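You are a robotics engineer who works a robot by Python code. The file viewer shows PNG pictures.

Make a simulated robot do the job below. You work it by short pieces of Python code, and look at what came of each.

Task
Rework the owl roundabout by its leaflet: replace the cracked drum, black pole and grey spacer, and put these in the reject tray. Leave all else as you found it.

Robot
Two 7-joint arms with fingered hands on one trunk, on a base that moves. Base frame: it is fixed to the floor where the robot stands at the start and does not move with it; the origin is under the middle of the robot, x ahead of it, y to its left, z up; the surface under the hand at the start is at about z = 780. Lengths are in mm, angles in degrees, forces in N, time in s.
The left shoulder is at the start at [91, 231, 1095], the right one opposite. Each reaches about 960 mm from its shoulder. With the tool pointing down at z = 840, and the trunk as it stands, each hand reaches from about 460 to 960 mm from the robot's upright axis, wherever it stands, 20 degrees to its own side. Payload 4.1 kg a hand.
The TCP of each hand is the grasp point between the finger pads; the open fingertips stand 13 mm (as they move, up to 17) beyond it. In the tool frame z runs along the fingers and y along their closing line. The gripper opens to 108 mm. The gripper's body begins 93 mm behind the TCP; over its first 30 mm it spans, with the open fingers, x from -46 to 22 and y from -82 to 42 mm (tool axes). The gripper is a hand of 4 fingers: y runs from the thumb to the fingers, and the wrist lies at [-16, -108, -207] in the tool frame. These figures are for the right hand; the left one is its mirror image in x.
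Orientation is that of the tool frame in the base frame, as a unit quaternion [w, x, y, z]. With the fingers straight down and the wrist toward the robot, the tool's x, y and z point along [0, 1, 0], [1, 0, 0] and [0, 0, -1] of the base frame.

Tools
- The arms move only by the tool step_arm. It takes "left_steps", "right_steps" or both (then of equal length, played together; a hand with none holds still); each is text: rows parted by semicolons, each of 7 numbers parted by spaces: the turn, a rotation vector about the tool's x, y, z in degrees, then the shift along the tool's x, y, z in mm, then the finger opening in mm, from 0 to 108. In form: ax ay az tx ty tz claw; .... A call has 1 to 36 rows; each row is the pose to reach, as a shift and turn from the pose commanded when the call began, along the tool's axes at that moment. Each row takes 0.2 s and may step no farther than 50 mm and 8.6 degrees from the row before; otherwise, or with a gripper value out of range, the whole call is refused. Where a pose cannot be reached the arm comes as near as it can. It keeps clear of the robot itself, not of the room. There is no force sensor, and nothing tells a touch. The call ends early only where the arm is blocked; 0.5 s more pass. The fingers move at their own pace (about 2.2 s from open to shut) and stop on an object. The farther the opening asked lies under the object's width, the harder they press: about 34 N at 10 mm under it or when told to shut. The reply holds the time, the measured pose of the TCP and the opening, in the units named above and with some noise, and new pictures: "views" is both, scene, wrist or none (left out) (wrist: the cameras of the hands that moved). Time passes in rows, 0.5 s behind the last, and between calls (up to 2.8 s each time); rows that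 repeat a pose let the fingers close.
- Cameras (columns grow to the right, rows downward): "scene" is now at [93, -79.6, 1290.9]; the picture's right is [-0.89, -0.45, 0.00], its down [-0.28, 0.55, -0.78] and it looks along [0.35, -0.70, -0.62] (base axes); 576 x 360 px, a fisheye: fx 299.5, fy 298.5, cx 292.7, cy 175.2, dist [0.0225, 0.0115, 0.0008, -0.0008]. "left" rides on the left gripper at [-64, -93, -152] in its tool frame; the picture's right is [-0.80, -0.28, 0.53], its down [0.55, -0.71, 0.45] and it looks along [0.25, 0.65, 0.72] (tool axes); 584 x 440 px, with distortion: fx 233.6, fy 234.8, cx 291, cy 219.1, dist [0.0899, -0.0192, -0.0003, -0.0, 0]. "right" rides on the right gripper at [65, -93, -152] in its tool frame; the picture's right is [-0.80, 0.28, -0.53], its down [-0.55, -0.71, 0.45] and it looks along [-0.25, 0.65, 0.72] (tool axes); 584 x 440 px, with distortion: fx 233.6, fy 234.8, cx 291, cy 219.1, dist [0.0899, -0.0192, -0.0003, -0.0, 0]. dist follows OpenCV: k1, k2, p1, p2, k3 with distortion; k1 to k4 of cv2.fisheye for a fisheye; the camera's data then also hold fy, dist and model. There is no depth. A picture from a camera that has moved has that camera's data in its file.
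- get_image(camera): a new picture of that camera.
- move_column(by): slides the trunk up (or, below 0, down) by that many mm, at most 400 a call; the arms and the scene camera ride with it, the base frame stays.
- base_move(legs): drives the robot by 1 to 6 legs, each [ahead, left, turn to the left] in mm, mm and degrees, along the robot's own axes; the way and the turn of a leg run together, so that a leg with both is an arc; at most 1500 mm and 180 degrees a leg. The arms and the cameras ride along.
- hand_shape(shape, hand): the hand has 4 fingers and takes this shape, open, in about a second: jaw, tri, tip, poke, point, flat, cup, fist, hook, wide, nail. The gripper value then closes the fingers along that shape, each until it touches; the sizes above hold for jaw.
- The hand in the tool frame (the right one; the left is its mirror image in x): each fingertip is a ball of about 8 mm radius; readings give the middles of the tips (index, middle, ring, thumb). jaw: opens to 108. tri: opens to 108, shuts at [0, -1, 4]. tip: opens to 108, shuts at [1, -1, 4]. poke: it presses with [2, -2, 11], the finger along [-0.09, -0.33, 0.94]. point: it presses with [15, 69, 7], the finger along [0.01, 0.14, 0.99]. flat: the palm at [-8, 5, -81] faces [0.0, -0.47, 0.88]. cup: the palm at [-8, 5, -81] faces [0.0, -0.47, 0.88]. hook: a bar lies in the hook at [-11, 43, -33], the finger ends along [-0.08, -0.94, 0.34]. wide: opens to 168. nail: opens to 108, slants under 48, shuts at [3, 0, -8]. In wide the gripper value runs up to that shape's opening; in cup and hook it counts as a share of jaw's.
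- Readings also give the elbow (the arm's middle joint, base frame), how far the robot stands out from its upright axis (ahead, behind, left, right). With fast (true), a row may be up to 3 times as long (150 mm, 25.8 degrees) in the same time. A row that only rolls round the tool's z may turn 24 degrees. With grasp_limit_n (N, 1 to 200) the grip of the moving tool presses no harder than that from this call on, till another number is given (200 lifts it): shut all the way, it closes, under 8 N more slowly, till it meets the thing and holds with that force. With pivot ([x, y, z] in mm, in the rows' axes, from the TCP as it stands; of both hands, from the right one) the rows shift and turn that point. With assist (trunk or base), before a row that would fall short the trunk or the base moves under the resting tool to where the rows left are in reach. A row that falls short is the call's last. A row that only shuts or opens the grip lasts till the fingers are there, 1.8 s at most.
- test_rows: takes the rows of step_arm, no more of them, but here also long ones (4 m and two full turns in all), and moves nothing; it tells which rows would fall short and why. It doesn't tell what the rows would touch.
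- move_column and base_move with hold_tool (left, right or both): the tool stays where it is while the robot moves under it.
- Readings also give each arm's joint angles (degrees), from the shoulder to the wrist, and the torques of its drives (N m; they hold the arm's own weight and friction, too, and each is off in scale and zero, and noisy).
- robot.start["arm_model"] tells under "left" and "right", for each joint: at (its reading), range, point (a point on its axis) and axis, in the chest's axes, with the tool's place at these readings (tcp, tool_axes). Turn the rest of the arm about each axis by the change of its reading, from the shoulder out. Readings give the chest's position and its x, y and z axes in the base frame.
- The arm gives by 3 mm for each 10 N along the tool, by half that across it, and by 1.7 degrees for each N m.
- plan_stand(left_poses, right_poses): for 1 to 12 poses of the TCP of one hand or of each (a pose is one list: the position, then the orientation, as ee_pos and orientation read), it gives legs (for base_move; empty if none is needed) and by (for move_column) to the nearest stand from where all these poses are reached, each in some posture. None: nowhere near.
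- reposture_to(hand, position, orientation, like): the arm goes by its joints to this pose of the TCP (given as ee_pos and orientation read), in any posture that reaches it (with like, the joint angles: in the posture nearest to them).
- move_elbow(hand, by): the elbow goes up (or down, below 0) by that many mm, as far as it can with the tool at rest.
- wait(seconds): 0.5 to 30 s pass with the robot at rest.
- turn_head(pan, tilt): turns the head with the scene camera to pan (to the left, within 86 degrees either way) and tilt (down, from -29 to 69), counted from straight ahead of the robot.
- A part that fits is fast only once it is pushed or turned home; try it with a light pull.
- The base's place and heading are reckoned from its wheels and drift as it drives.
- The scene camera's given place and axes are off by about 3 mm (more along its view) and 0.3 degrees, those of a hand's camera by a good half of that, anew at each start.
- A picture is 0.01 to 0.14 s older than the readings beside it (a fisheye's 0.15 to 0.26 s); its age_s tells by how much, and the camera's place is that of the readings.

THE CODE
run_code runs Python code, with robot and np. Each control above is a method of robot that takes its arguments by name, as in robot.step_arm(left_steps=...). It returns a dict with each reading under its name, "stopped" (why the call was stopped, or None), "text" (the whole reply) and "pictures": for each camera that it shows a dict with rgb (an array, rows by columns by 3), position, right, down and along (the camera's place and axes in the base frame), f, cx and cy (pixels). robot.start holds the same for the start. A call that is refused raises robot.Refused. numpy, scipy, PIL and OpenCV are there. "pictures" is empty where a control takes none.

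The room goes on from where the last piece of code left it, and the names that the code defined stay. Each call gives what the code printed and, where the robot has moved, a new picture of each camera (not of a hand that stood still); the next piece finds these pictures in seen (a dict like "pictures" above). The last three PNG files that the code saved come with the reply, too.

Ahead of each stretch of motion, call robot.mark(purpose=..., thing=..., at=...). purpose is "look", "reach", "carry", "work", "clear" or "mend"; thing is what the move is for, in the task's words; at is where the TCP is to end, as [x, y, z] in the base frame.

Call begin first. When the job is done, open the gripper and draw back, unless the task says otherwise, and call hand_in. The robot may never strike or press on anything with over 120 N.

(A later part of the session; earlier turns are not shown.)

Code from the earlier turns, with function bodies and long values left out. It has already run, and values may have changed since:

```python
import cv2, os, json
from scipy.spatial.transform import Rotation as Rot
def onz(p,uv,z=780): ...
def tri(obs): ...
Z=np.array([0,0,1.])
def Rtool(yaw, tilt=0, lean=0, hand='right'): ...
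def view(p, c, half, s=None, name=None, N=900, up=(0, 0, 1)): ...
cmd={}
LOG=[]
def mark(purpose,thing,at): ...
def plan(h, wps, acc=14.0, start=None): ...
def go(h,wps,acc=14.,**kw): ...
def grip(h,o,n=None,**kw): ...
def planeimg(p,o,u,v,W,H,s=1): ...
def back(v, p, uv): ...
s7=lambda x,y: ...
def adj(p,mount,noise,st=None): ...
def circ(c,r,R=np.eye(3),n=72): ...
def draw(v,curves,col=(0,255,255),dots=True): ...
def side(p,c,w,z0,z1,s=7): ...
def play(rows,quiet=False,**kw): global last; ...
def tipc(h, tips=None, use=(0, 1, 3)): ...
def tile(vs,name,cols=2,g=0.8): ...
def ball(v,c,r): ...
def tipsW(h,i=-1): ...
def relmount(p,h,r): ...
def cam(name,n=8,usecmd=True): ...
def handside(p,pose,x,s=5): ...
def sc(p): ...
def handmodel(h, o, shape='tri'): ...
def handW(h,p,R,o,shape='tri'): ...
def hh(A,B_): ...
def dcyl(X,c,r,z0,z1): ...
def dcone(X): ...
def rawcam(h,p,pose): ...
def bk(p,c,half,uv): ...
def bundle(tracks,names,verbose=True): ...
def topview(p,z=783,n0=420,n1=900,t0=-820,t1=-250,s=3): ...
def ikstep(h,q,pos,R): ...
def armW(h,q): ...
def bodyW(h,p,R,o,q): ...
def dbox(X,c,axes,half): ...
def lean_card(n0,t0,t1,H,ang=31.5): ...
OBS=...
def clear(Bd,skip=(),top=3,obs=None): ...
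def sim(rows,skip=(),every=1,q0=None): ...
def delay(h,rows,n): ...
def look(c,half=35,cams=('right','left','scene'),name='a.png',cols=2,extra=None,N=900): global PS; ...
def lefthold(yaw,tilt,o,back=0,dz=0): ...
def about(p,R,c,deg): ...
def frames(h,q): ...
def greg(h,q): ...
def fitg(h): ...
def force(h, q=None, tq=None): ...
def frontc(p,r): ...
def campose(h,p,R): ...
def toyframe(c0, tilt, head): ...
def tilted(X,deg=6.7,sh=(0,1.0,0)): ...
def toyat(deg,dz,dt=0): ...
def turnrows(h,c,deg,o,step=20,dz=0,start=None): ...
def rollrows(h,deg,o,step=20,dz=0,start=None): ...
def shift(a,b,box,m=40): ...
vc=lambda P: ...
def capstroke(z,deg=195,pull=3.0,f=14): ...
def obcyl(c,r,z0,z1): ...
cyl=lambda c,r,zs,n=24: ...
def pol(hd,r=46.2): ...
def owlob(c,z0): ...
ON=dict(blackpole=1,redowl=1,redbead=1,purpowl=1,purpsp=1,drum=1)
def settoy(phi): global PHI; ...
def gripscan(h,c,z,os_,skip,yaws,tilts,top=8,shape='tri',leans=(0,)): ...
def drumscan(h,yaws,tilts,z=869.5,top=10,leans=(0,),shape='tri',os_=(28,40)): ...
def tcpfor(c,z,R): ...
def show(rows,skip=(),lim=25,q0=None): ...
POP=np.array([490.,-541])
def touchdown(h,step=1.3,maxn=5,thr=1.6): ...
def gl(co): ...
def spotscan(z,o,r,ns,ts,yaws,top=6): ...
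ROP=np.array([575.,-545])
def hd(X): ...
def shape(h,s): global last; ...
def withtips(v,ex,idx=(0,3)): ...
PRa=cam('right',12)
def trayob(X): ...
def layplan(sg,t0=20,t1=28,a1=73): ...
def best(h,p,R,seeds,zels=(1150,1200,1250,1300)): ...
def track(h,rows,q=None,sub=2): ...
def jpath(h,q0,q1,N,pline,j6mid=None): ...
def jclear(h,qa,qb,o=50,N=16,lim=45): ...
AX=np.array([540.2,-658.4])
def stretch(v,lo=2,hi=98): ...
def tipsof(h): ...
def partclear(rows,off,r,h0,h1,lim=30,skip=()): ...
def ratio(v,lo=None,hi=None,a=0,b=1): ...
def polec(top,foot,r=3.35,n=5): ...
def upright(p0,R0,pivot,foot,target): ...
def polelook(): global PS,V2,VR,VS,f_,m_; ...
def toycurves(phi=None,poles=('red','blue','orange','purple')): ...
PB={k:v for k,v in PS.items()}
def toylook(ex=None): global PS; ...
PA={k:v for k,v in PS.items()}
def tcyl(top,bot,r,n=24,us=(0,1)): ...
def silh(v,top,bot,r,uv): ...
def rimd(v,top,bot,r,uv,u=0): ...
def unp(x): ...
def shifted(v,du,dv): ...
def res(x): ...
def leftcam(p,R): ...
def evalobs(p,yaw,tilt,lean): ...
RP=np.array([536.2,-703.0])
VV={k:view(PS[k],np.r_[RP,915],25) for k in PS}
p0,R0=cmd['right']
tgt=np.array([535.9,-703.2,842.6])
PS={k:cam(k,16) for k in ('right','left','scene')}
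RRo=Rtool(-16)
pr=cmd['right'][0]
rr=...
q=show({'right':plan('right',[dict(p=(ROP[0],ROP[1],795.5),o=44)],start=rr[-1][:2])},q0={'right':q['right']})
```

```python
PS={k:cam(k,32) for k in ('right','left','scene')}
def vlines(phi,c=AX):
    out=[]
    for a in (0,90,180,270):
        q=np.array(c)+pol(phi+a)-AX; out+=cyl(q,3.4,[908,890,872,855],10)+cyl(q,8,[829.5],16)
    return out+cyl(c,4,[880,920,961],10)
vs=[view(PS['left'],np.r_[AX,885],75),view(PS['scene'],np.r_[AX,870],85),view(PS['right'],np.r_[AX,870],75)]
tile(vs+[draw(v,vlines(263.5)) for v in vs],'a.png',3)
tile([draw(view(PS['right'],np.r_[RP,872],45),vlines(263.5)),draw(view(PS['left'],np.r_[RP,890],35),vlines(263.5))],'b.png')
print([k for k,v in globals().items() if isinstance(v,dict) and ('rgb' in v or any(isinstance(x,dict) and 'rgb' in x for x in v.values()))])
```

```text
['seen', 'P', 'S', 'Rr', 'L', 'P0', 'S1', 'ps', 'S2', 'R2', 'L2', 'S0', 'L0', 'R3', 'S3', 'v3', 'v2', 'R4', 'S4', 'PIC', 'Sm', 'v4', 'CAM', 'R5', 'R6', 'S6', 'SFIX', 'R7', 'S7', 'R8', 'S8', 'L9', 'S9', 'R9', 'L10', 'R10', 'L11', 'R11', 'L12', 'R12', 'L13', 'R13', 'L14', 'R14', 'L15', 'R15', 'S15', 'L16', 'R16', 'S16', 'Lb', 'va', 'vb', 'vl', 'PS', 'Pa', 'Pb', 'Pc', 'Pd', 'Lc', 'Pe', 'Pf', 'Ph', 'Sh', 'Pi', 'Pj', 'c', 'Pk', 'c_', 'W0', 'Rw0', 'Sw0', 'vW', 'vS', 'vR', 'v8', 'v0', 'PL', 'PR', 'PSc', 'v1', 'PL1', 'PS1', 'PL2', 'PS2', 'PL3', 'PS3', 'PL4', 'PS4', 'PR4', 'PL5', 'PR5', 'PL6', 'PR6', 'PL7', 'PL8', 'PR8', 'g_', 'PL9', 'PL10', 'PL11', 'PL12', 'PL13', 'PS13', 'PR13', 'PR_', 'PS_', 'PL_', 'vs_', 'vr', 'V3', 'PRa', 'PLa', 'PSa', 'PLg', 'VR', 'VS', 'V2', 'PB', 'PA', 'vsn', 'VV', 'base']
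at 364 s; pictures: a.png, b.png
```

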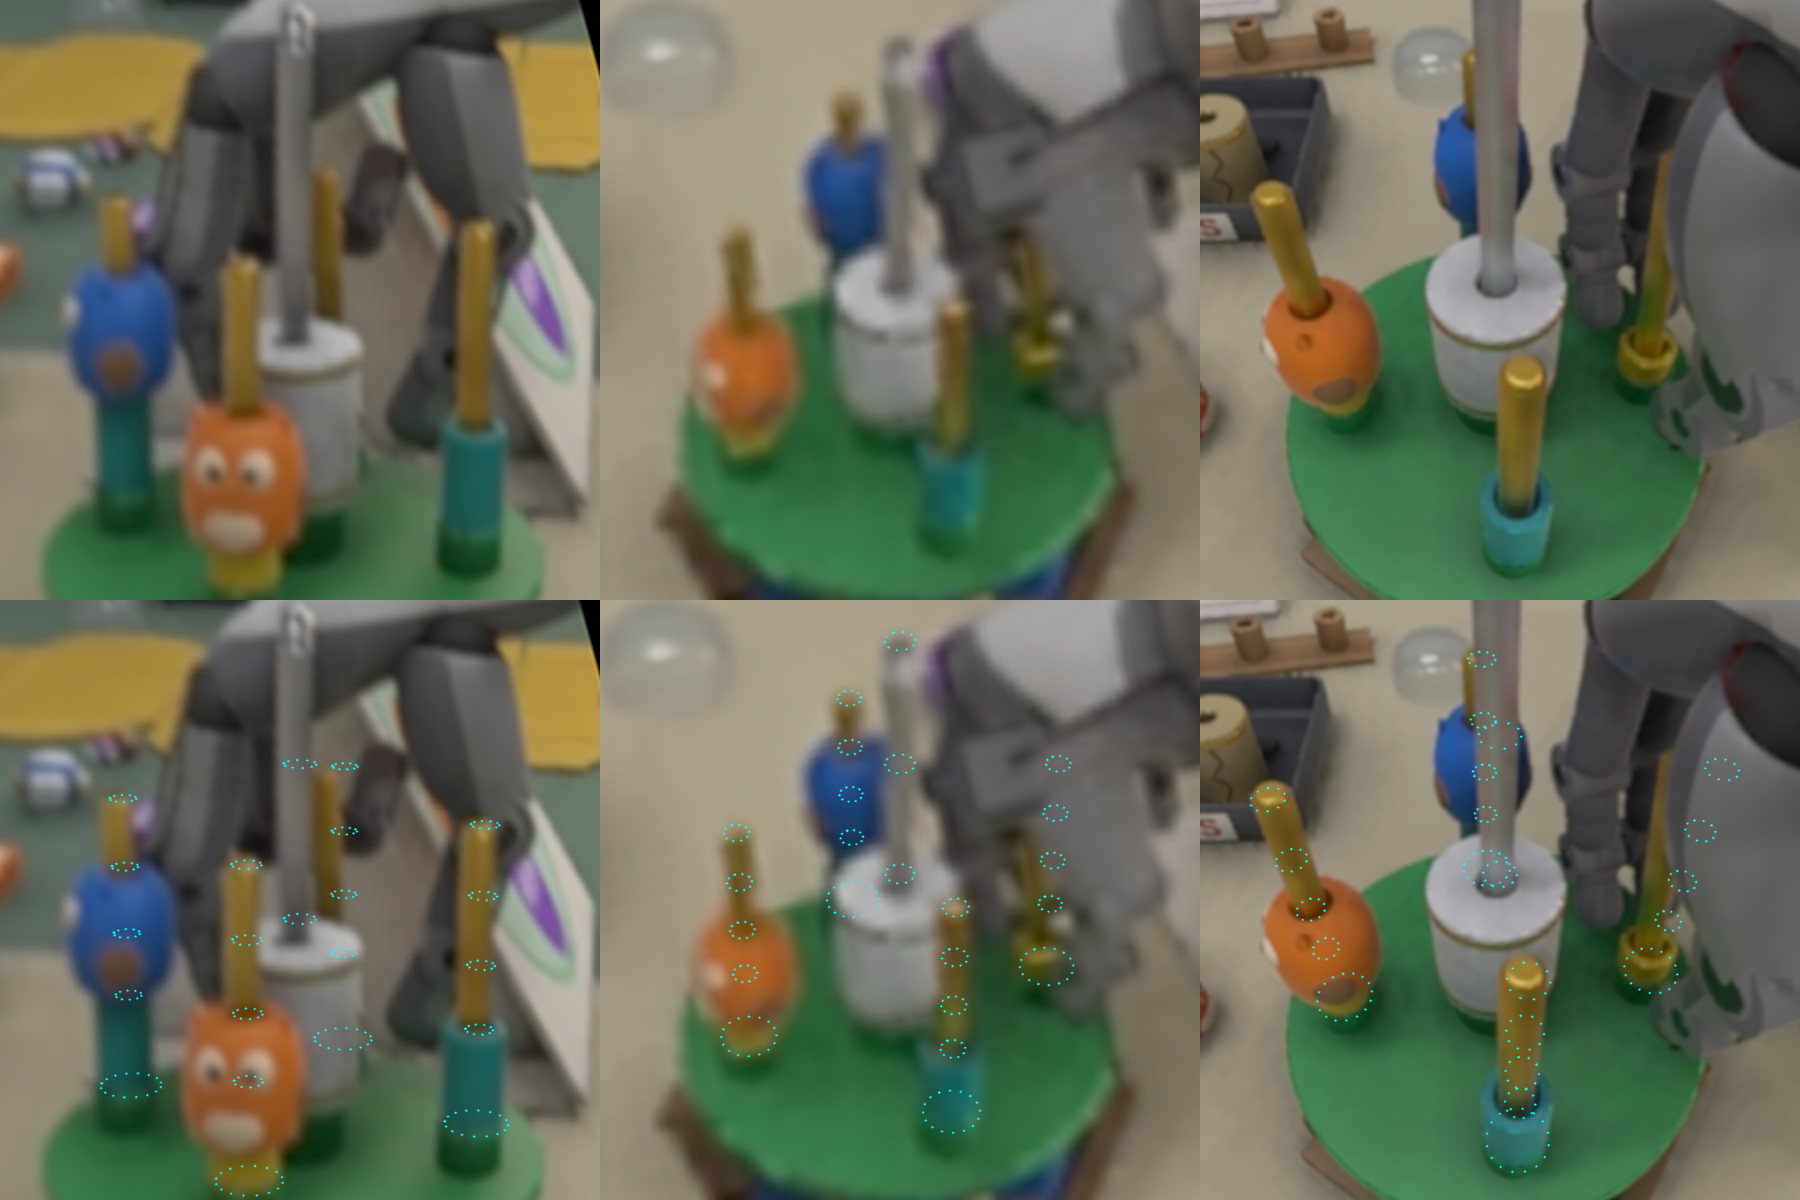

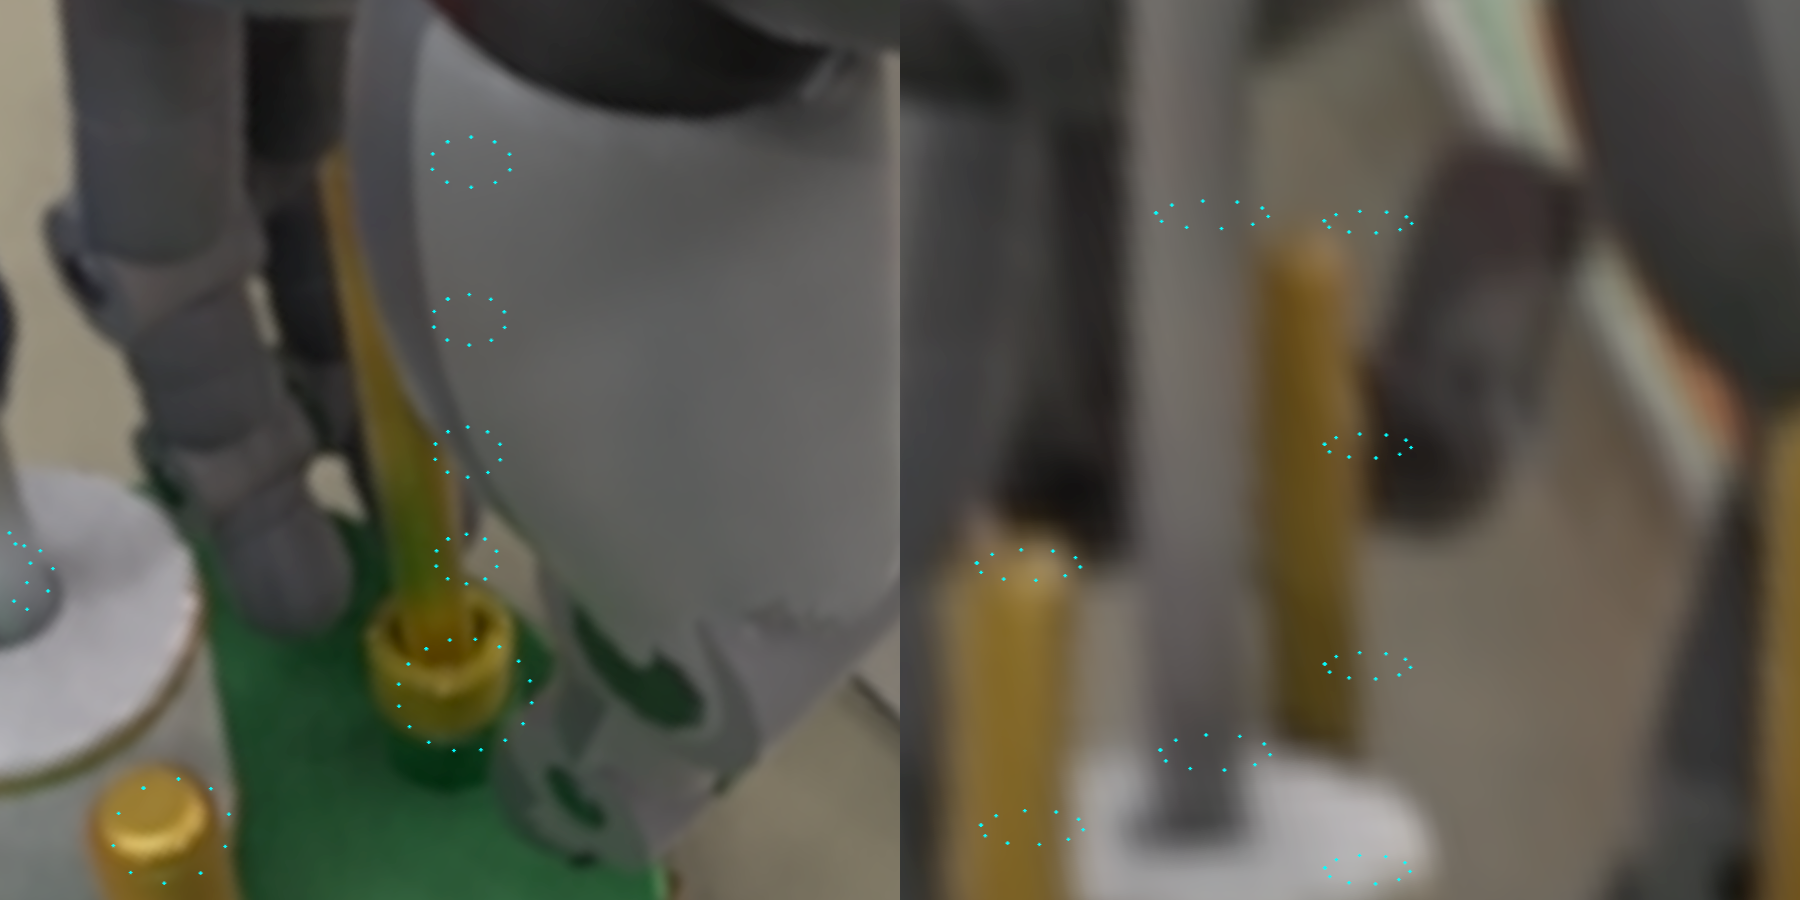

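```python
names=['PL13','PR13','PS13','PR_','PL_','PS_','PRa','PLa','PSa','PLg','PL12','PL11']
vs=[]
for k in names:
    p=globals()[k]
    try:
        v=view(p,np.r_[AX,875],90,N=600); im=np.ascontiguousarray(v['rgb']); cv2.putText(im,k+' '+str(np.round(p['position'])),(5,25),0,.6,(0,255,255),2); vs.append(im)
    except Exception as e: print(k,e)
tile(vs,'a.png',4)
for i,l in enumerate(LOG[:60]):
    p=l['cmd'][0]
    if np.linalg.norm(p[:2]-AX)<110:
        print(i,l['h'],l['t'],np.round(p,1),'err',np.round(l['p']-p,1),'o',l['o'],'F',force(l['h'],l['q'],l['tq'])[0])
```

```text
0 right 20.8 [ 543. -659. 1028.] err [-0.5 -0.4 -0.7] o 48.1 F [-0.4, -0.1, 0.2]
1 right 22.0 [ 540.5 -657.6  986.5] err [-0.1 -0.8  0.2] o 33.6 F [-0.7, -0.4, 0.5]
2 right 23.5 [ 540.5 -657.6  986.5] err [ 0.9  0.6 -1.2] o 11.4 F [-0.1, 0.0, -0.1]
3 right 24.8 [ 540.5 -657.6  993. ] err [-0.3 -0.3 -1.9] o 8.9 F [0.2, -0.2, -5.0]
4 right 26.0 [ 540.5 -657.6  986.5] err [-0.4 -0.4 -0.3] o 9.0 F [-0.9, 0.4, -1.1]
5 left 31.8 [ 541.7 -656.9  949.8] err [-1.2 -0.1  0.7] o 69.4 F [-0.2, 0.6, 0.3]
6 left 33.1 [ 541.7 -656.9  935.8] err [-0.2  0.1  3. ] o 69.7 F [-0.9, 1.4, 3.9]
7 right 34.4 [ 540.5 -657.6  996. ] err [-1.7 -0.2 -0.9] o 2.8 F [-3.8, -1.0, -1.4]
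8 right 37.4 [ 541.  -657.8  980. ] err [ 1.3 -0.  -0.2] o 30.7 F [-0.1, -0.0, -0.1]
9 right 38.9 [ 541.  -657.8  980. ] err [-0.8 -0.5 -1.7] o 8.5 F [-0.4, 1.0, -1.2]
10 right 40.2 [ 541.  -657.8  989. ] err [0.2 0.9 0. ] o 5.4 F [-0.2, -0.2, 0.3]
11 left 40.2 [ 541.7 -656.9  934.6] err [-0.5 -0.   2.3] o 68.4 F [0.3, -0.3, 5.1]
12 right 40.9 [ 541.  -657.8  989. ] err [ 0.2  0.9 -0.2] o 3.8 F [0.1, -0.0, -0.3]
13 right 42.2 [ 541.  -657.8 1015. ] err [ 0.6 -1.3  2.1] o 5.7 F [-0.3, 0.3, 0.0]
14 left 42.2 [ 541.7 -656.9  942.6] err [-0.2 -0.9  1.5] o 71.0 F [0.2, -0.5, -0.4]
18 right 54.5 [ 540.3 -658.   964.5] err [1.7 1.7 1. ] o 41.4 F [-0.3, 0.0, 0.3]
19 left 59.1 [ 537.3 -647.8  935.1] err [ 0.7 -3.5  2.1] o 69.1 F [0.7, 0.3, 6.6]
20 right 59.1 [ 539.3 -659.4  963.7] err [1.9 0.8 0.1] o 19.6 F [-0.1, 0.6, 0.3]
21 right 61.2 [ 539.3 -659.4  973.7] err [1.  1.1 2. ] o 12.6 F [0.8, 4.2, 0.2]
22 right 62.9 [ 539.6 -659.3  961. ] err [-0.2  0.7 -0.8] o 31.9 F [0.5, 0.1, -0.3]
23 right 64.2 [ 539.6 -659.3  961. ] err [-0.4 -0.9  0.6] o 15.6 F [-1.1, -1.8, 1.5]
24 right 65.2 [ 539.6 -659.3  968. ] err [-1.1 -0.4 -5.4] o 13.5 F [-0.2, -0.1, -12.3]
25 right 66.2 [ 539.6 -659.3  972. ] err [ 0.6 -1.5 -6.2] o 11.0 F [-0.3, -0.0, -18.5]
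26 left 66.2 [ 537.3 -647.8  932.6] err [ 0.5 -2.2  4. ] o 72.1 F [0.3, 0.6, 14.0]
27 right 67.6 [ 540.1 -659.6  972. ] err [-0.4  1.5  2.1] o 4.4 F [-1.1, 0.2, 1.3]
28 right 72.5 [ 540. -659.  977.] err [-0.6  1.3 -0.4] o 35.0 F [0.1, 0.2, -0.1]
29 left 72.5 [ 537.3 -647.8  934.6] err [ 0.1 -3.   2.4] o 71.0 F [0.9, -0.2, 4.9]
30 right 77.7 [ 540.  -659.4  960.5] err [ 0.2 -0.1  0.5] o 35.0 F [0.1, -0.0, 0.2]
31 left 77.7 [ 537.3 -647.8  940.1] err [-0.7 -0.5 -0.2] o 72.3 F [-0.2, -0.0, 0.4]
32 right 79.2 [ 540.  -659.4  960.5] err [ 0.  -0.   0.1] o 18.2 F [-0.6, -0.3, -0.5]
33 right 80.3 [ 540.3 -659.5  960.5] err [-0.5 -0.5  0.1] o 19.1 F [1.2, -1.2, 1.0]
34 right 83.0 [ 541.5 -659.3  962.5] err [0.9 0.1 0. ] o 18.2 F [1.2, 1.4, -3.4]
35 left 83.0 [ 533.  -634.5  943.1] err [-0.3  0.3 -0.9] o 72.3 F [0.6, -1.0, -1.0]
36 right 85.6 [ 540.  -659.4  960.5] err [-0.7 -0.1  0.7] o 30.9 F [-1.3, -1.1, 2.1]
37 right 87.5 [ 540.  -659.2  959.8] err [-1.   0.2  0.3] o 16.7 F [0.2, -2.4, 0.0]
38 left 88.8 [ 539.1 -653.5  937.5] err [-0.7 -0.7 -0.3] o 72.9 F [-0.6, 0.7, 3.1]
39 right 90.1 [ 540.  -659.2  978.8] err [0.3 1.6 1.6] o 3.9 F [-0.5, -0.3, 0.8]
40 left 90.1 [ 539.1 -653.5  928.5] err [-1.   2.6  6.4] o 73.8 F [-0.6, 4.4, 15.9]
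42 right 95.7 [ 540.  -659.4  961. ] err [1.  1.  0.3] o 34.5 F [-1.6, -1.0, 1.9]
43 right 97.6 [ 539.6 -679.4  966.7] err [0.1 0.4 0.1] o 41.9 F [-0.9, -0.2, 0.7]
44 right 99.1 [ 539.6 -679.4  966.7] err [ 0.4  0.6 -0.3] o 20.0 F [-0.3, 0.2, 0.4]
45 right 101.8 [ 539.6 -659.3  966. ] err [ 0.3 -0.2  0.1] o 17.8 F [0.1, -0.2, -4.8]
46 right 102.9 [ 539.6 -659.   960.2] err [-0.4 -0.6  1. ] o 17.5 F [-0.2, 1.2, -1.5]
47 right 106.4 [ 541.5 -658.9  960.2] err [ 0.2 -0.2  1.4] o 19.8 F [0.1, -2.1, 0.2]
48 right 109.9 [ 540.5 -658.2  962.5] err [-2.2  0.2 -0.4] o 35.9 F [-0.3, 0.3, 0.4]
49 right 111.4 [ 540.5 -658.2  962.5] err [ 0.6  0.  -0.8] o 22.6 F [1.3, -0.6, -0.5]
50 right 114.5 [ 540.5 -658.2  964. ] err [-0.1  1.3 -1.1] o 21.2 F [2.0, -0.8, -0.5]
51 right 115.6 [ 541.  -658.7  967.5] err [0.6 0.3 0. ] o 21.1 F [0.4, -0.1, -4.7]
52 right 119.7 [ 540.5 -658.2  963.5] err [-0.3 -0.6  0.7] o 35.4 F [-0.7, 0.4, 0.6]
53 right 121.2 [ 540.5 -658.2  963.5] err [ 0.2 -0.9  0.6] o 19.4 F [2.1, -0.2, 0.3]
54 right 124.9 [ 540.5 -658.2  969. ] err [ 1.1  0.9 -2.2] o 18.1 F [0.6, -0.0, -5.4]
55 right 128.9 [ 540.5 -658.2  964.5] err [-0.2  0.4 -0.4] o 32.4 F [-0.3, -0.1, 0.0]
56 right 132.8 [ 540.5 -658.2  967.5] err [-0.1 -0.  -1.8] o 18.9 F [0.8, -0.5, -3.3]
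57 right 136.8 [ 540.5 -658.2  965.3] err [ 0.3 -0.5 -1.1] o 36.1 F [-0.1, -0.0, -0.3]
58 right 140.7 [ 540.5 -658.2  968.3] err [ 0.2  1.9 -0.4] o 19.2 F [0.0, -0.3, -4.4]
59 right 144.7 [ 540.5 -658.2  966. ] err [ 1.2  0.3 -0.9] o 33.6 F [0.3, 0.3, -0.1]
at 364 s; pictures: a.png
```

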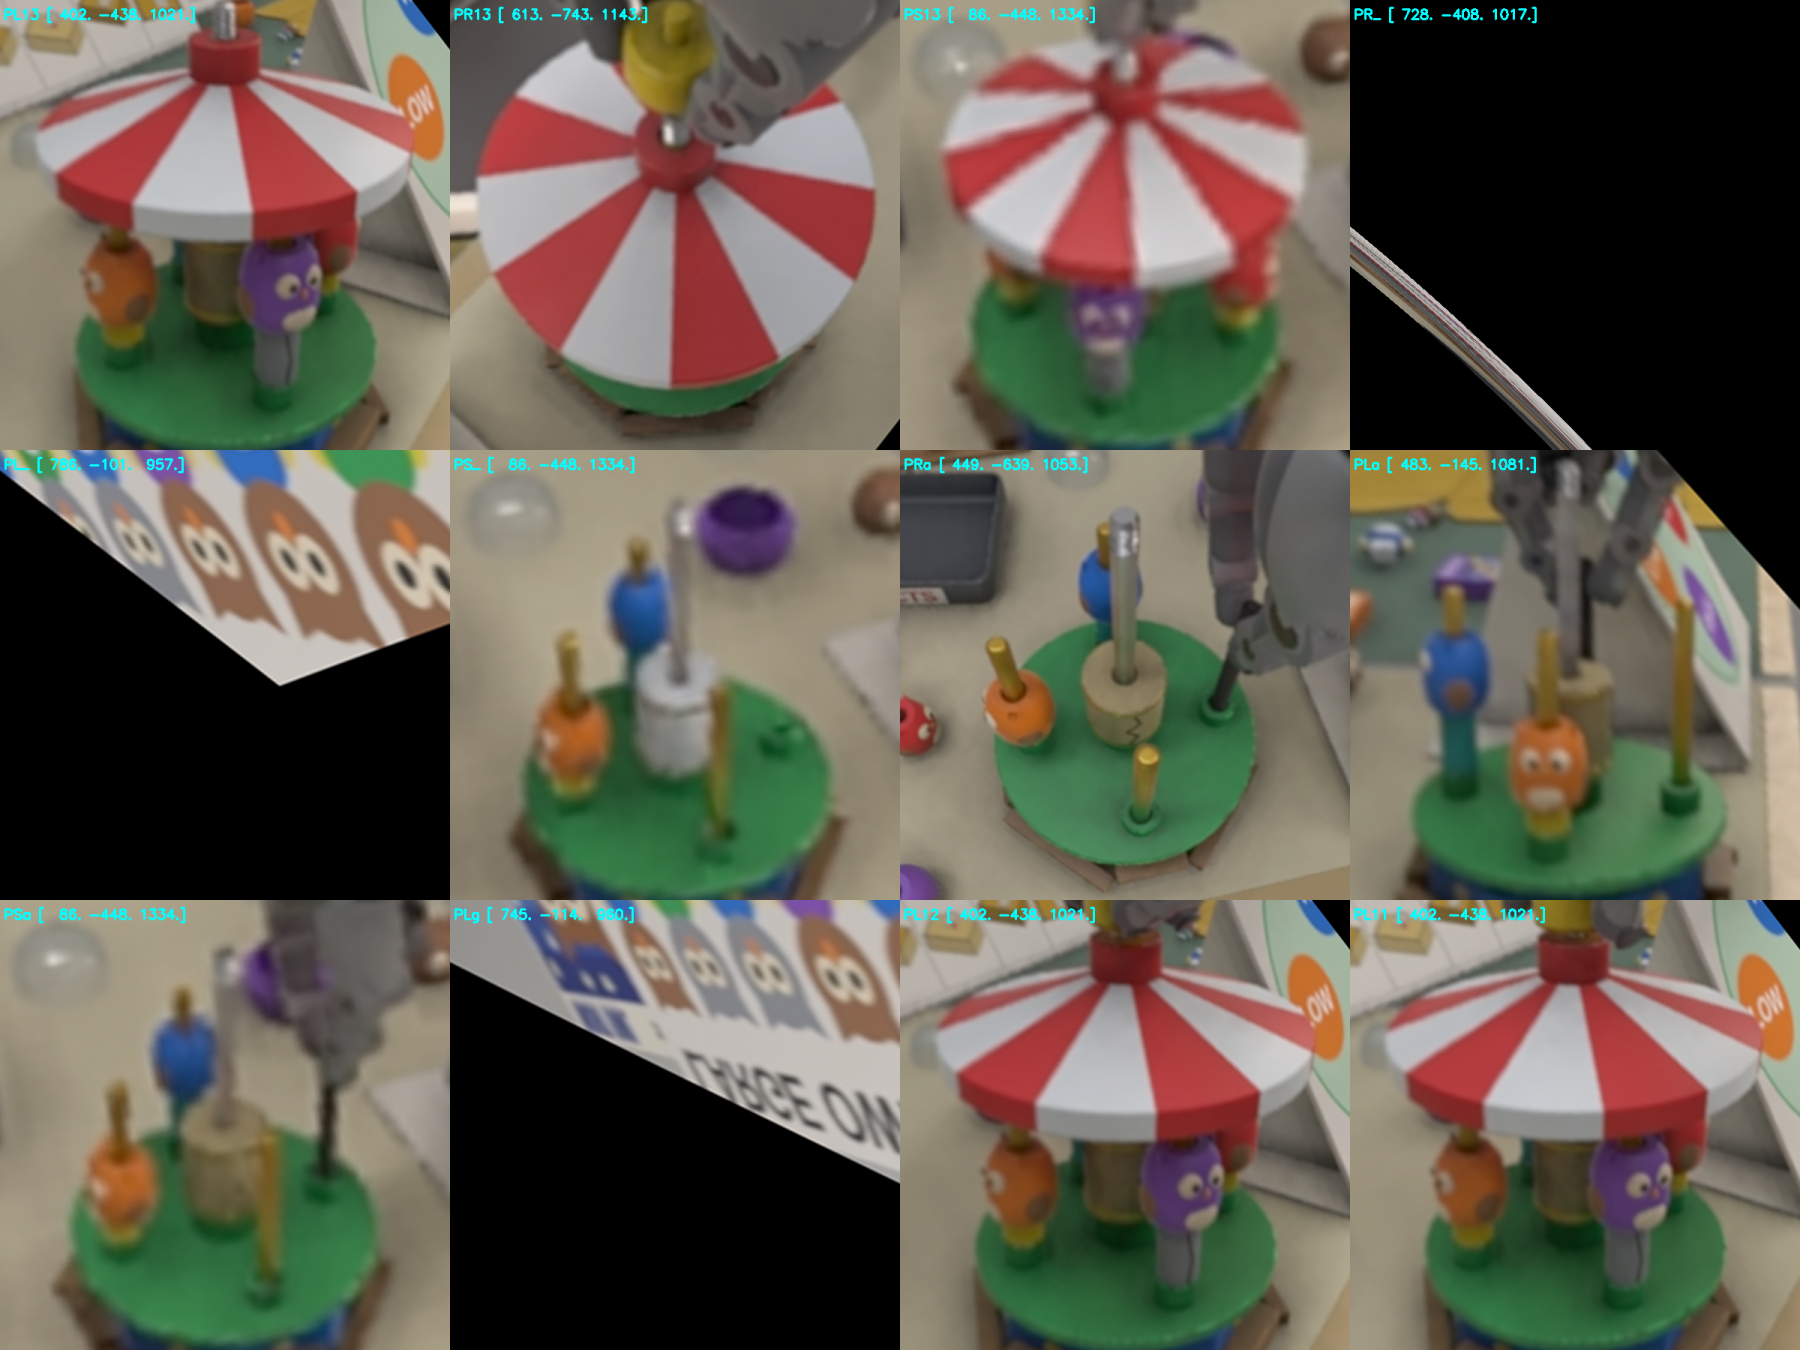

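```python
vs=[]
for nm,p,phi in (('PRa t252',PRa,270),('PB pressed',PB['right'],266.5),('PA t332',PA['right'],263),('now',PS['right'],263.5)):
    for c,hf in ((np.r_[pol(phi+180),872],24),(np.r_[pol(phi+270),835],18)):
        v=view(p,c,hf,N=600); im=np.ascontiguousarray(v['rgb']); cv2.putText(im,nm,(5,25),0,.8,(0,255,255),2); vs.append(im)
tile(vs[0::2]+vs[1::2],'a.png',4)
```

```text
at 364 s; pictures: a.png
```

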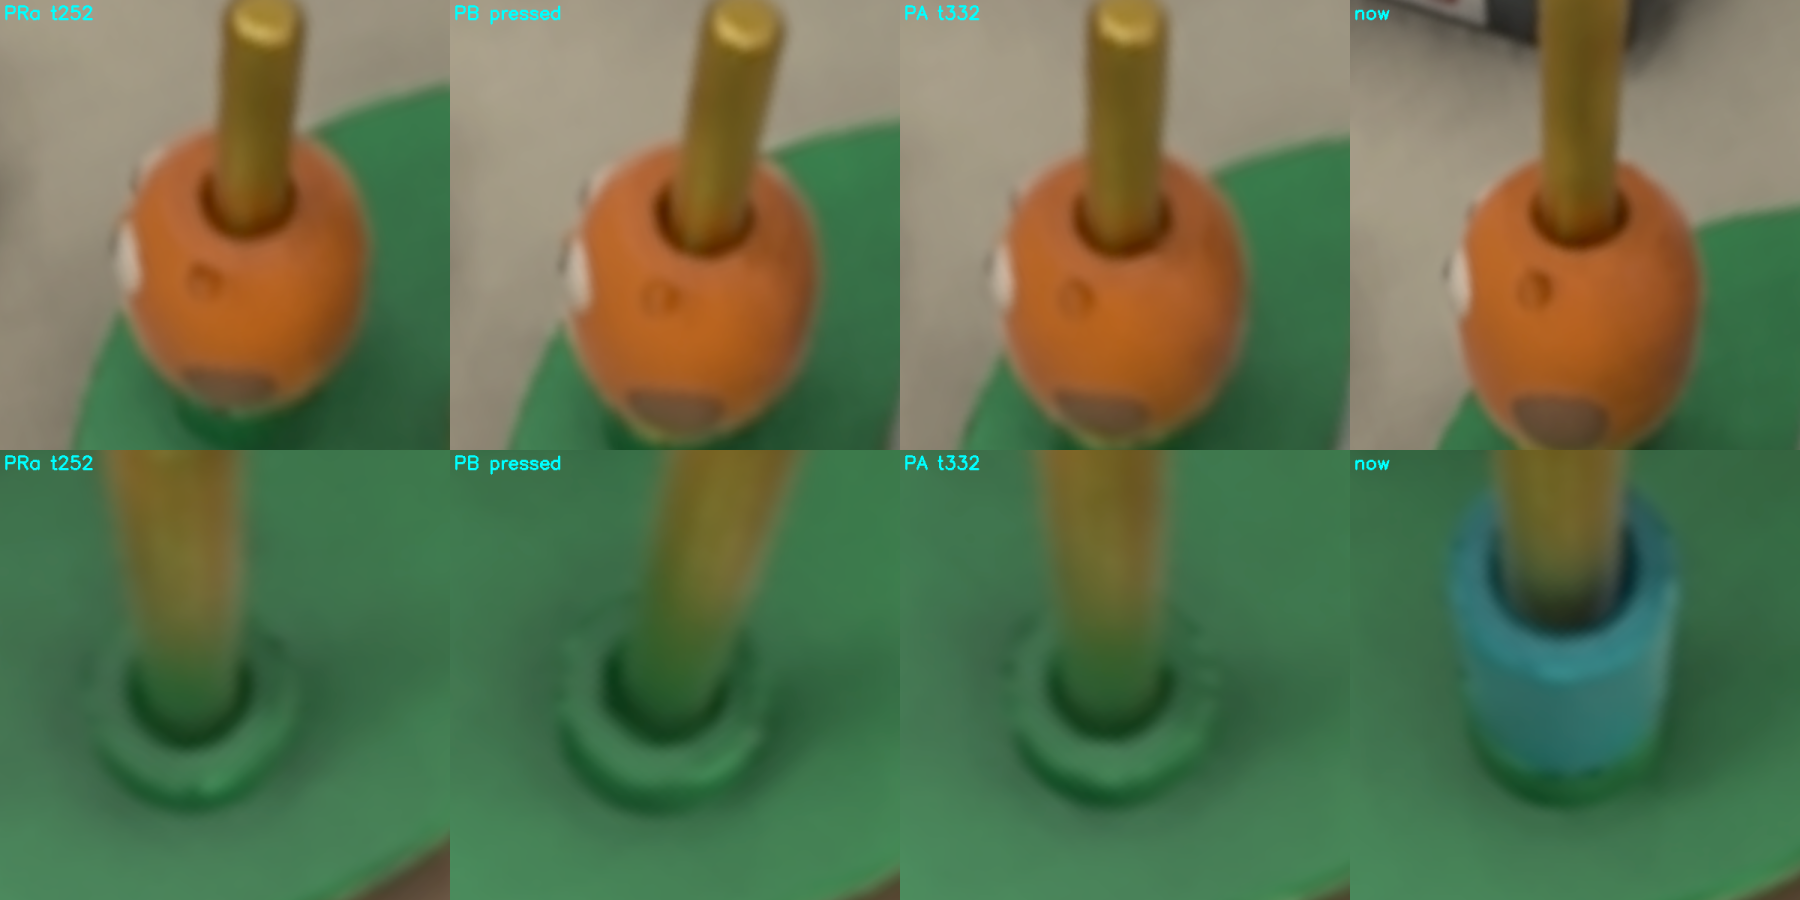

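```python
pr=cmd['right'][0]
mark('mend','gold pole (leans in its socket)',(539.5,-698,902))
RPIN=R1p=LOG[[i for i,l in enumerate(LOG) if l['h']=='right' and abs(l['t']-330.4)<.3][0]]['cmd'][1]
rr=plan('right',[dict(p=pr+[0,0.5,72],v=25,b=10),dict(p=(539.5,-701,930),R=RPIN,v=16)])
q=show({'right':rr})
play({'right':rr},quiet=True)
H=handW('right',*cmd['right'],108,'tri'); print(clear(H))
shape('right','tip')
PS={k:cam(k,24) for k in ('right','left','scene')}
vs=[view(PS['left'],np.r_[AX,885],75),view(PS['scene'],np.r_[RP,870],55),view(PS['right'],np.r_[RP,870],45)]
VV=dict(zip(('left','scene','right'),vs))
tile([draw(v,vlines(263.5)) for v in vs],'a.png',2)
```

```text
rows 6 arm-arm (352.4, 'indextip', 'camera', 0)
  right [('t_sp_red', 3.7, 'thumbtip', 0), ('t_pole_red', 6.9, 'thumbtip', 3), ('t_owl_blue', 7.6, 'index', 0), ('t_sock_red', 10.2, 'thumbtip', 0), ('t_drum', 14.8, 'indextip', 1), ('t_deck', 15.9, 'thumbtip', 0), ('axle', 16.5, 'palm', 0), ('t_pole_blue', 18.4, 'index', 1), ('t_sp_blue', 19.4, 'index', 0), ('t_hub', 19.8, 'indextip', 0), ('card', 21.3, 'palm', 0), ] q [  97.3   80.8 -110.4  135.2   42.2  -56.    95.7] elb [ 240.9 -982.9 1248.4]
[(27.7, 't_pole_blue', 'indextip'), (36.2, 't_owl_blue', 'indextip'), (41.4, 'card', 'ring')]
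right tip None [[1.0, 59.8, 3.7], [-10.0, -4.2, -47.1], [-26.8, -7.7, -60.3], [-7.5, -59.5, 1.8]] 366.8
at 367 s; pictures: scene, right, a.png
```

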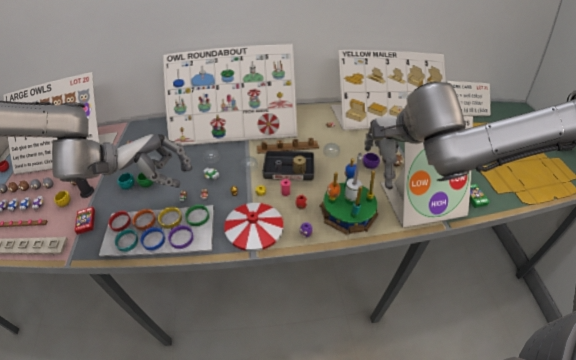

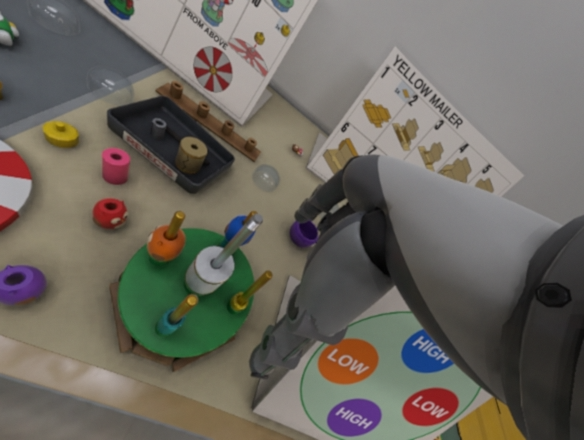

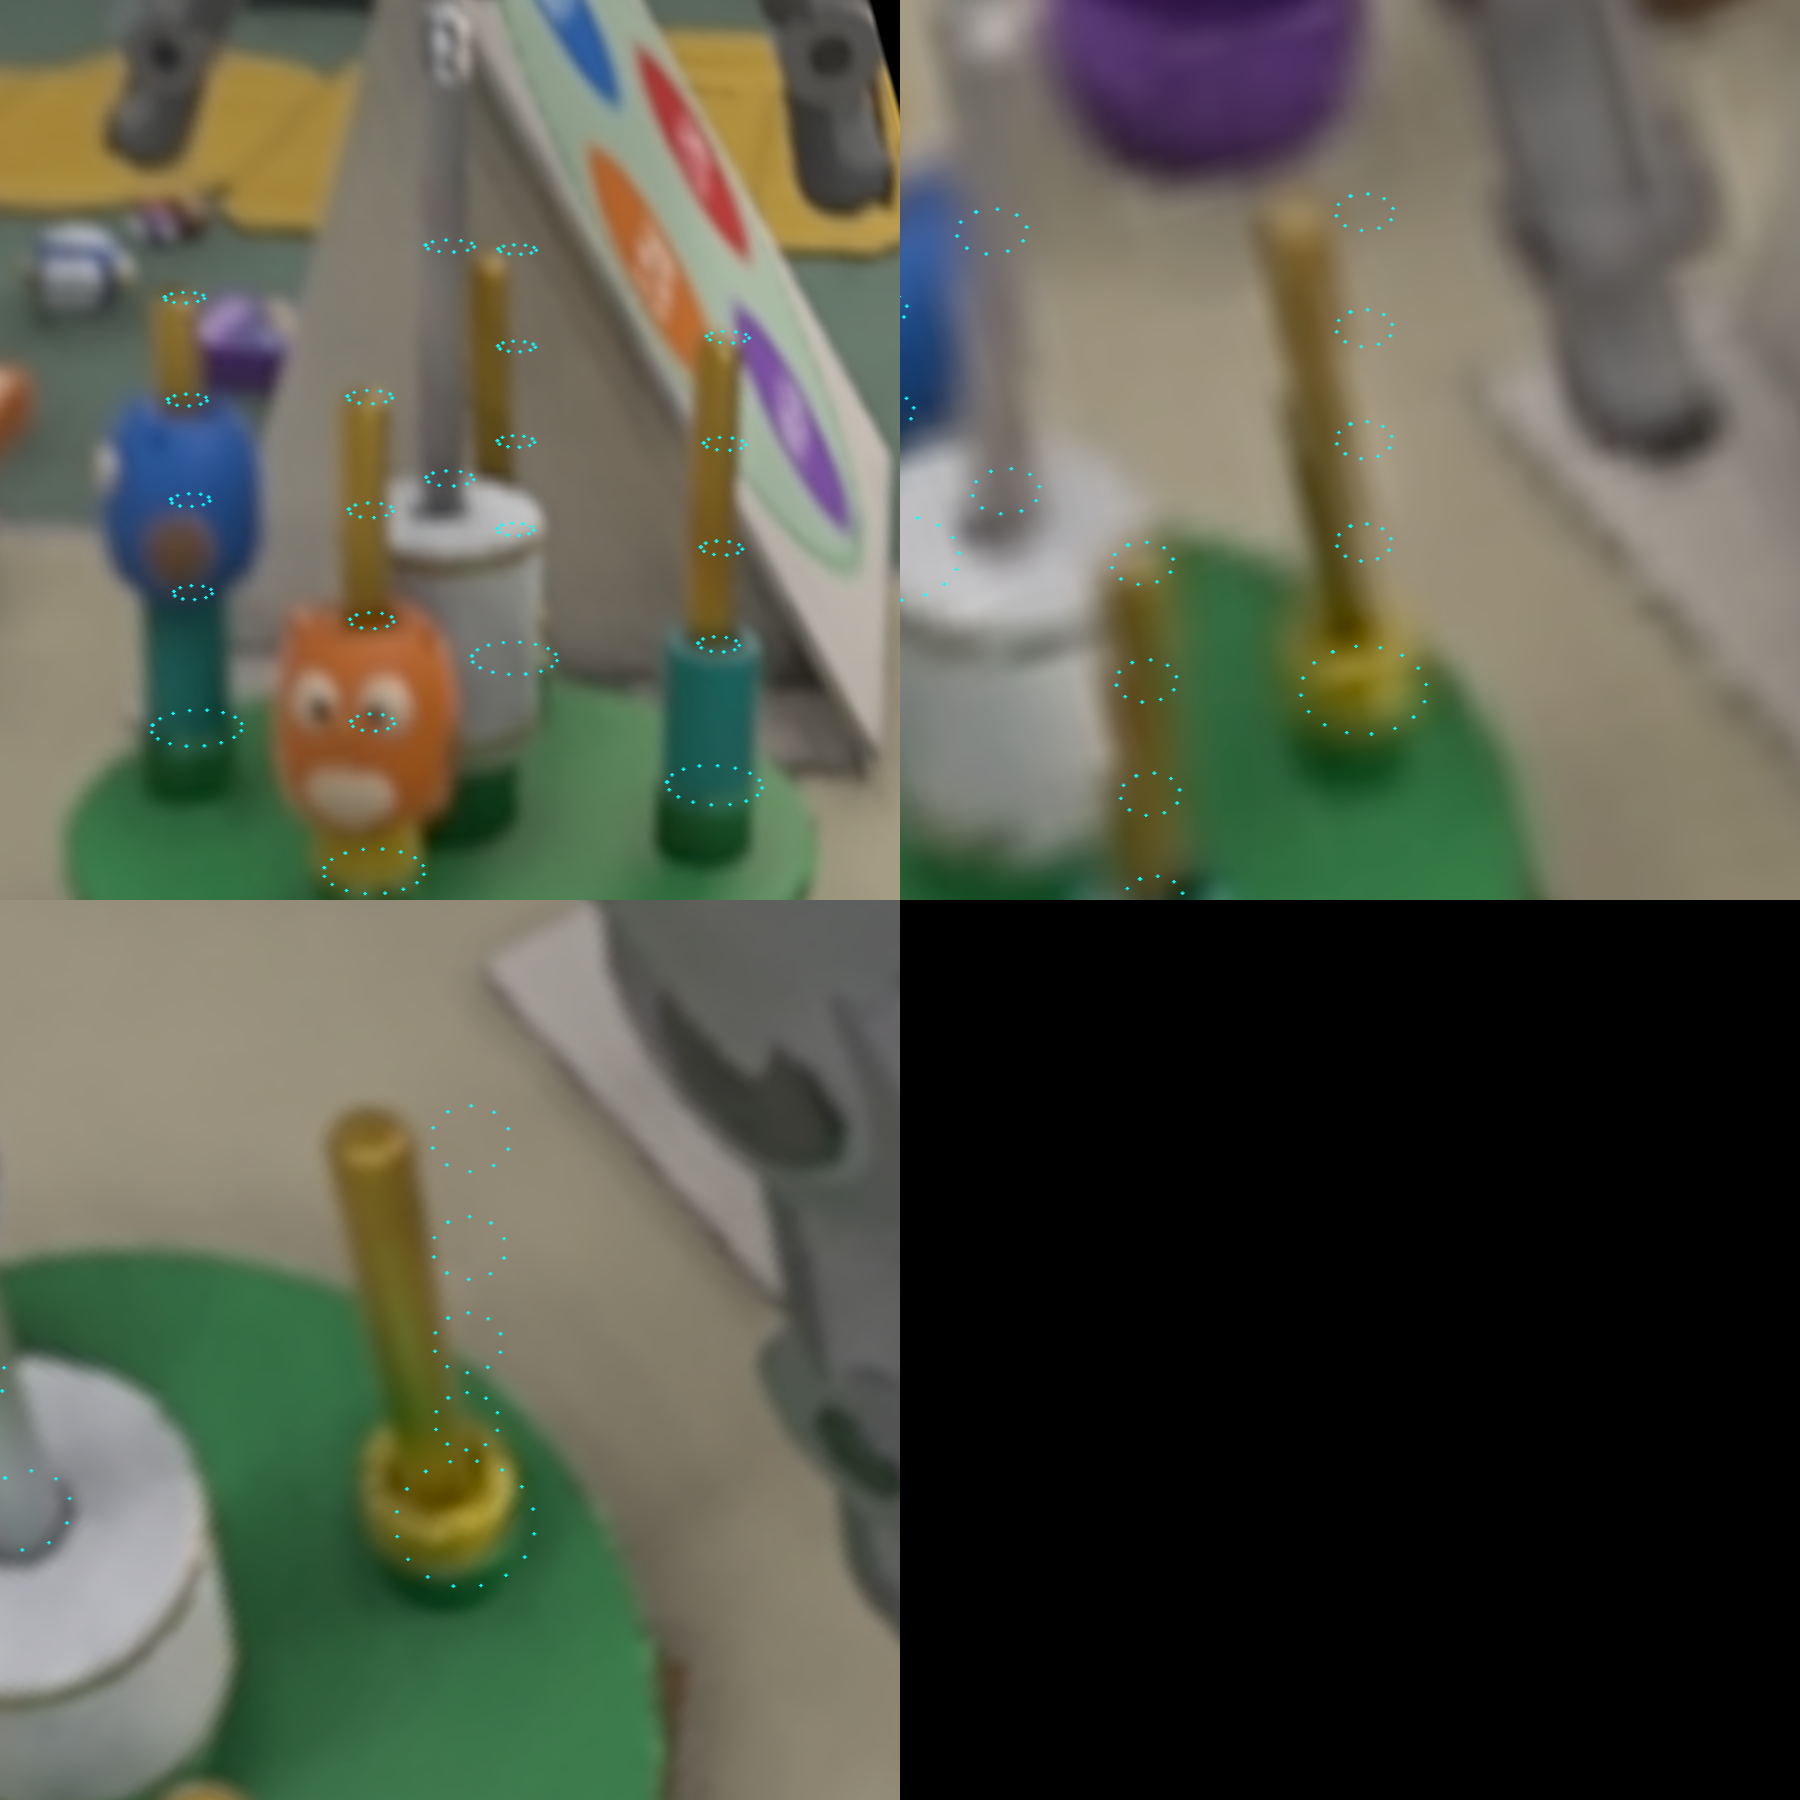

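```python
X,e=tri([(VV['right'],(371,238)),(shifted(VV['scene'],-6,0),(392,220)),(shifted(VV['left'],-6,0),(490,260))]); print('top',X,e)
print(onz(VV['right'],(371,238),908), onz(VV['right'],(440,583),840.5))
for z in (820.5,): 
    c=onz(VV['right'],(445,650),z); print('socket',c)
tile([draw(VV['right'],cyl(c,8.2,[820.5,829.5])+cyl(onz(VV['right'],(440,583),840.5),7.8,[840.5])+polec(X,c)),draw(shifted(VV['left'],-6,0),polec(X,c))],'a.png')
```

```text
top [ 538.5 -697.1  907.9] [[7.4, 12.9], [-1.3, -5.0], [-3.9, -1.1]]
[ 539.9 -697.3  908. ] [ 536.3 -701.8  840.5]
socket [ 536.7 -702.7  820.5]
at 367 s; pictures: a.png
```

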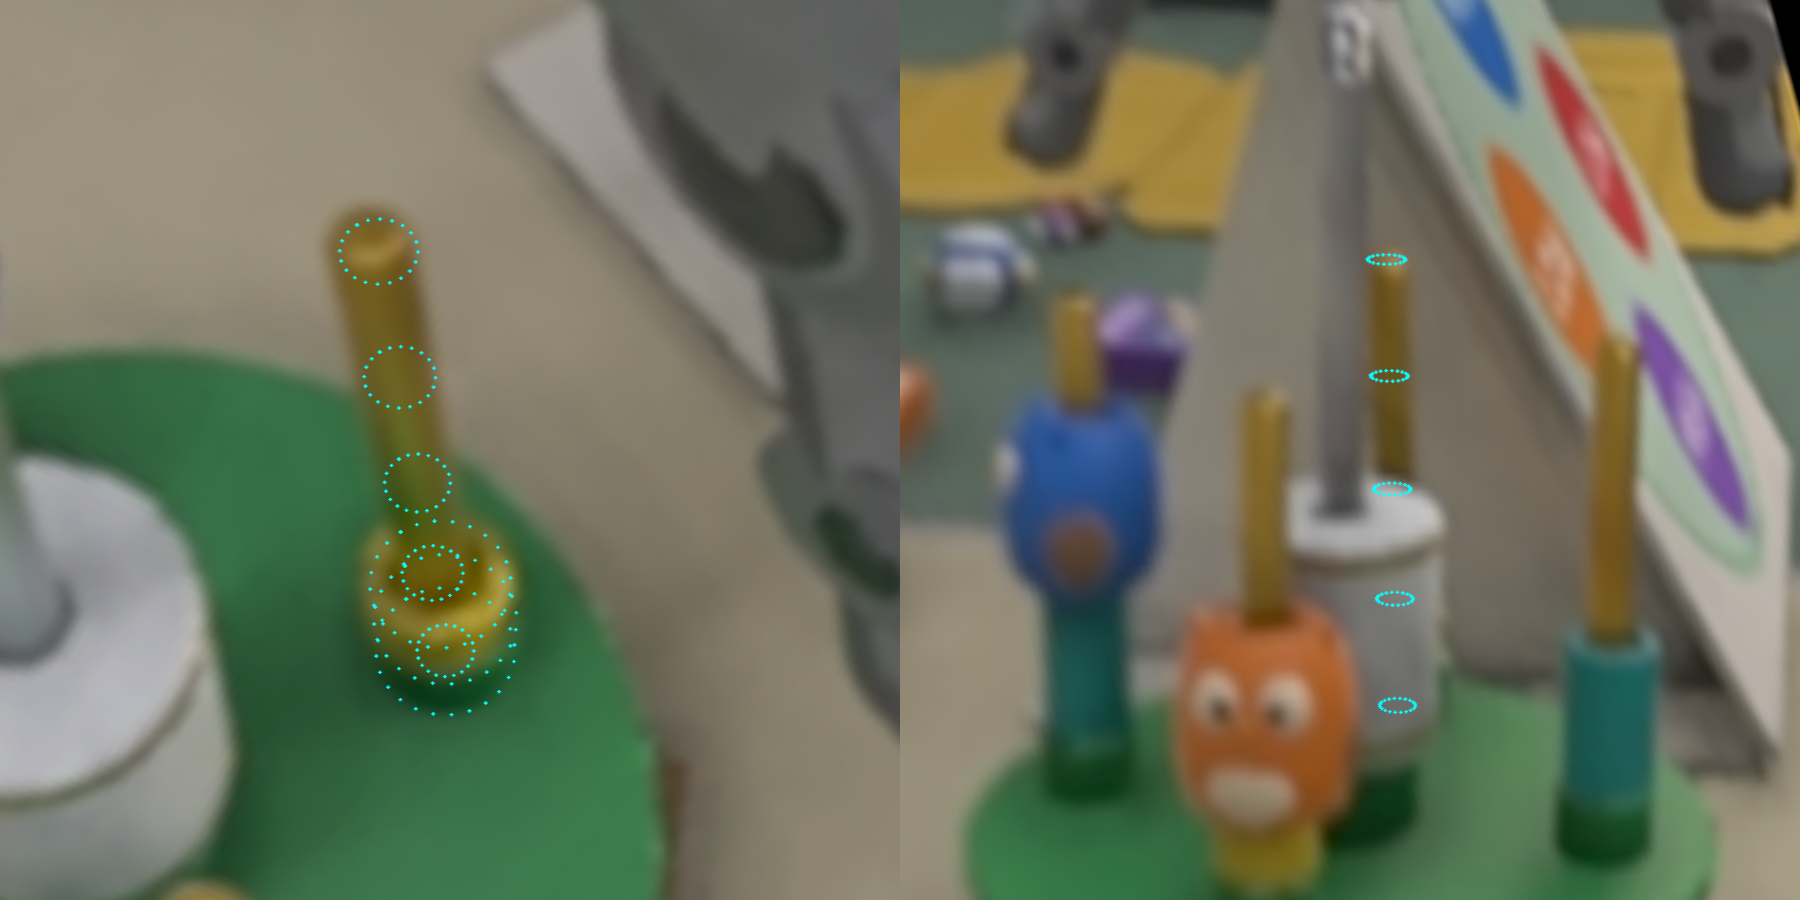

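```python
SKc=np.array([536.9,-702.8,820.5]); TOPc=np.array([539.5,-697.3,908]); d=(TOPc-SKc)/np.linalg.norm(TOPc-SKc)
ax=np.cross(Z,d); Qp=Rot.from_rotvec(ax/np.linalg.norm(ax)*np.arcsin(np.linalg.norm(ax))).as_matrix()
Rg=Qp@RPIN; PM=np.array([0.8,-1.5,4.2]); pg=TOPc-d*10.5-Rg@PM; print(pg)
rr=plan('right',[dict(p=pg+[0,0,14],R=Rg,v=6,o=26,b=4),dict(p=pg,v=4)],acc=5)
q=show({'right':rr})
play({'right':rr})
PS={k:cam(k,12) for k in ('right','left')}
pp,RR=cmd['right']; ex=[np.array([pp+RR@PM])]+polec(TOPc,SKc)
tile([draw(view(PS['right'],TOPc-[0,0,10],30),ex),draw(view(PS['left'],TOPc-[0,0,10],30),ex)],'a.png')
```

```text
[ 540.6 -698.6  901.8]
rows 8 arm-arm (353.5, 'index', 'camera', 7)
  right [('t_pole_red', 2.9, 'thumbtip', 4), ('t_pole_blue', 22.1, 'index', 7), ('t_owl_blue', 23.1, 'indextip', 7), ] q [  95.6   76.8 -111.6  133.7   40.8  -58.9   96.4] elb [ 263.8 -970.7 1239.1]
right rows 8 cmd [ 540.6 -698.6  901.8] err [0.2 0.3 0.2] [0.13, -0.24, -0.07] open 33.0 tips [[1.5, 23.0, 4.3], [-9.8, -4.9, -51.3], [-26.8, -7.7, -60.3], [-0.9, -22.7, 3.5]] 
   q [94.4, 76.9, -111.1, 133.7, 39.7, -59.1, 96.7] tq [16.44, 4.29, 7.84, -1.25, -1.37, -0.23, 0.08] elb [ 257.9 -970.2 1238.6] t 369.1
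at 369 s; pictures: scene, right, a.png
```

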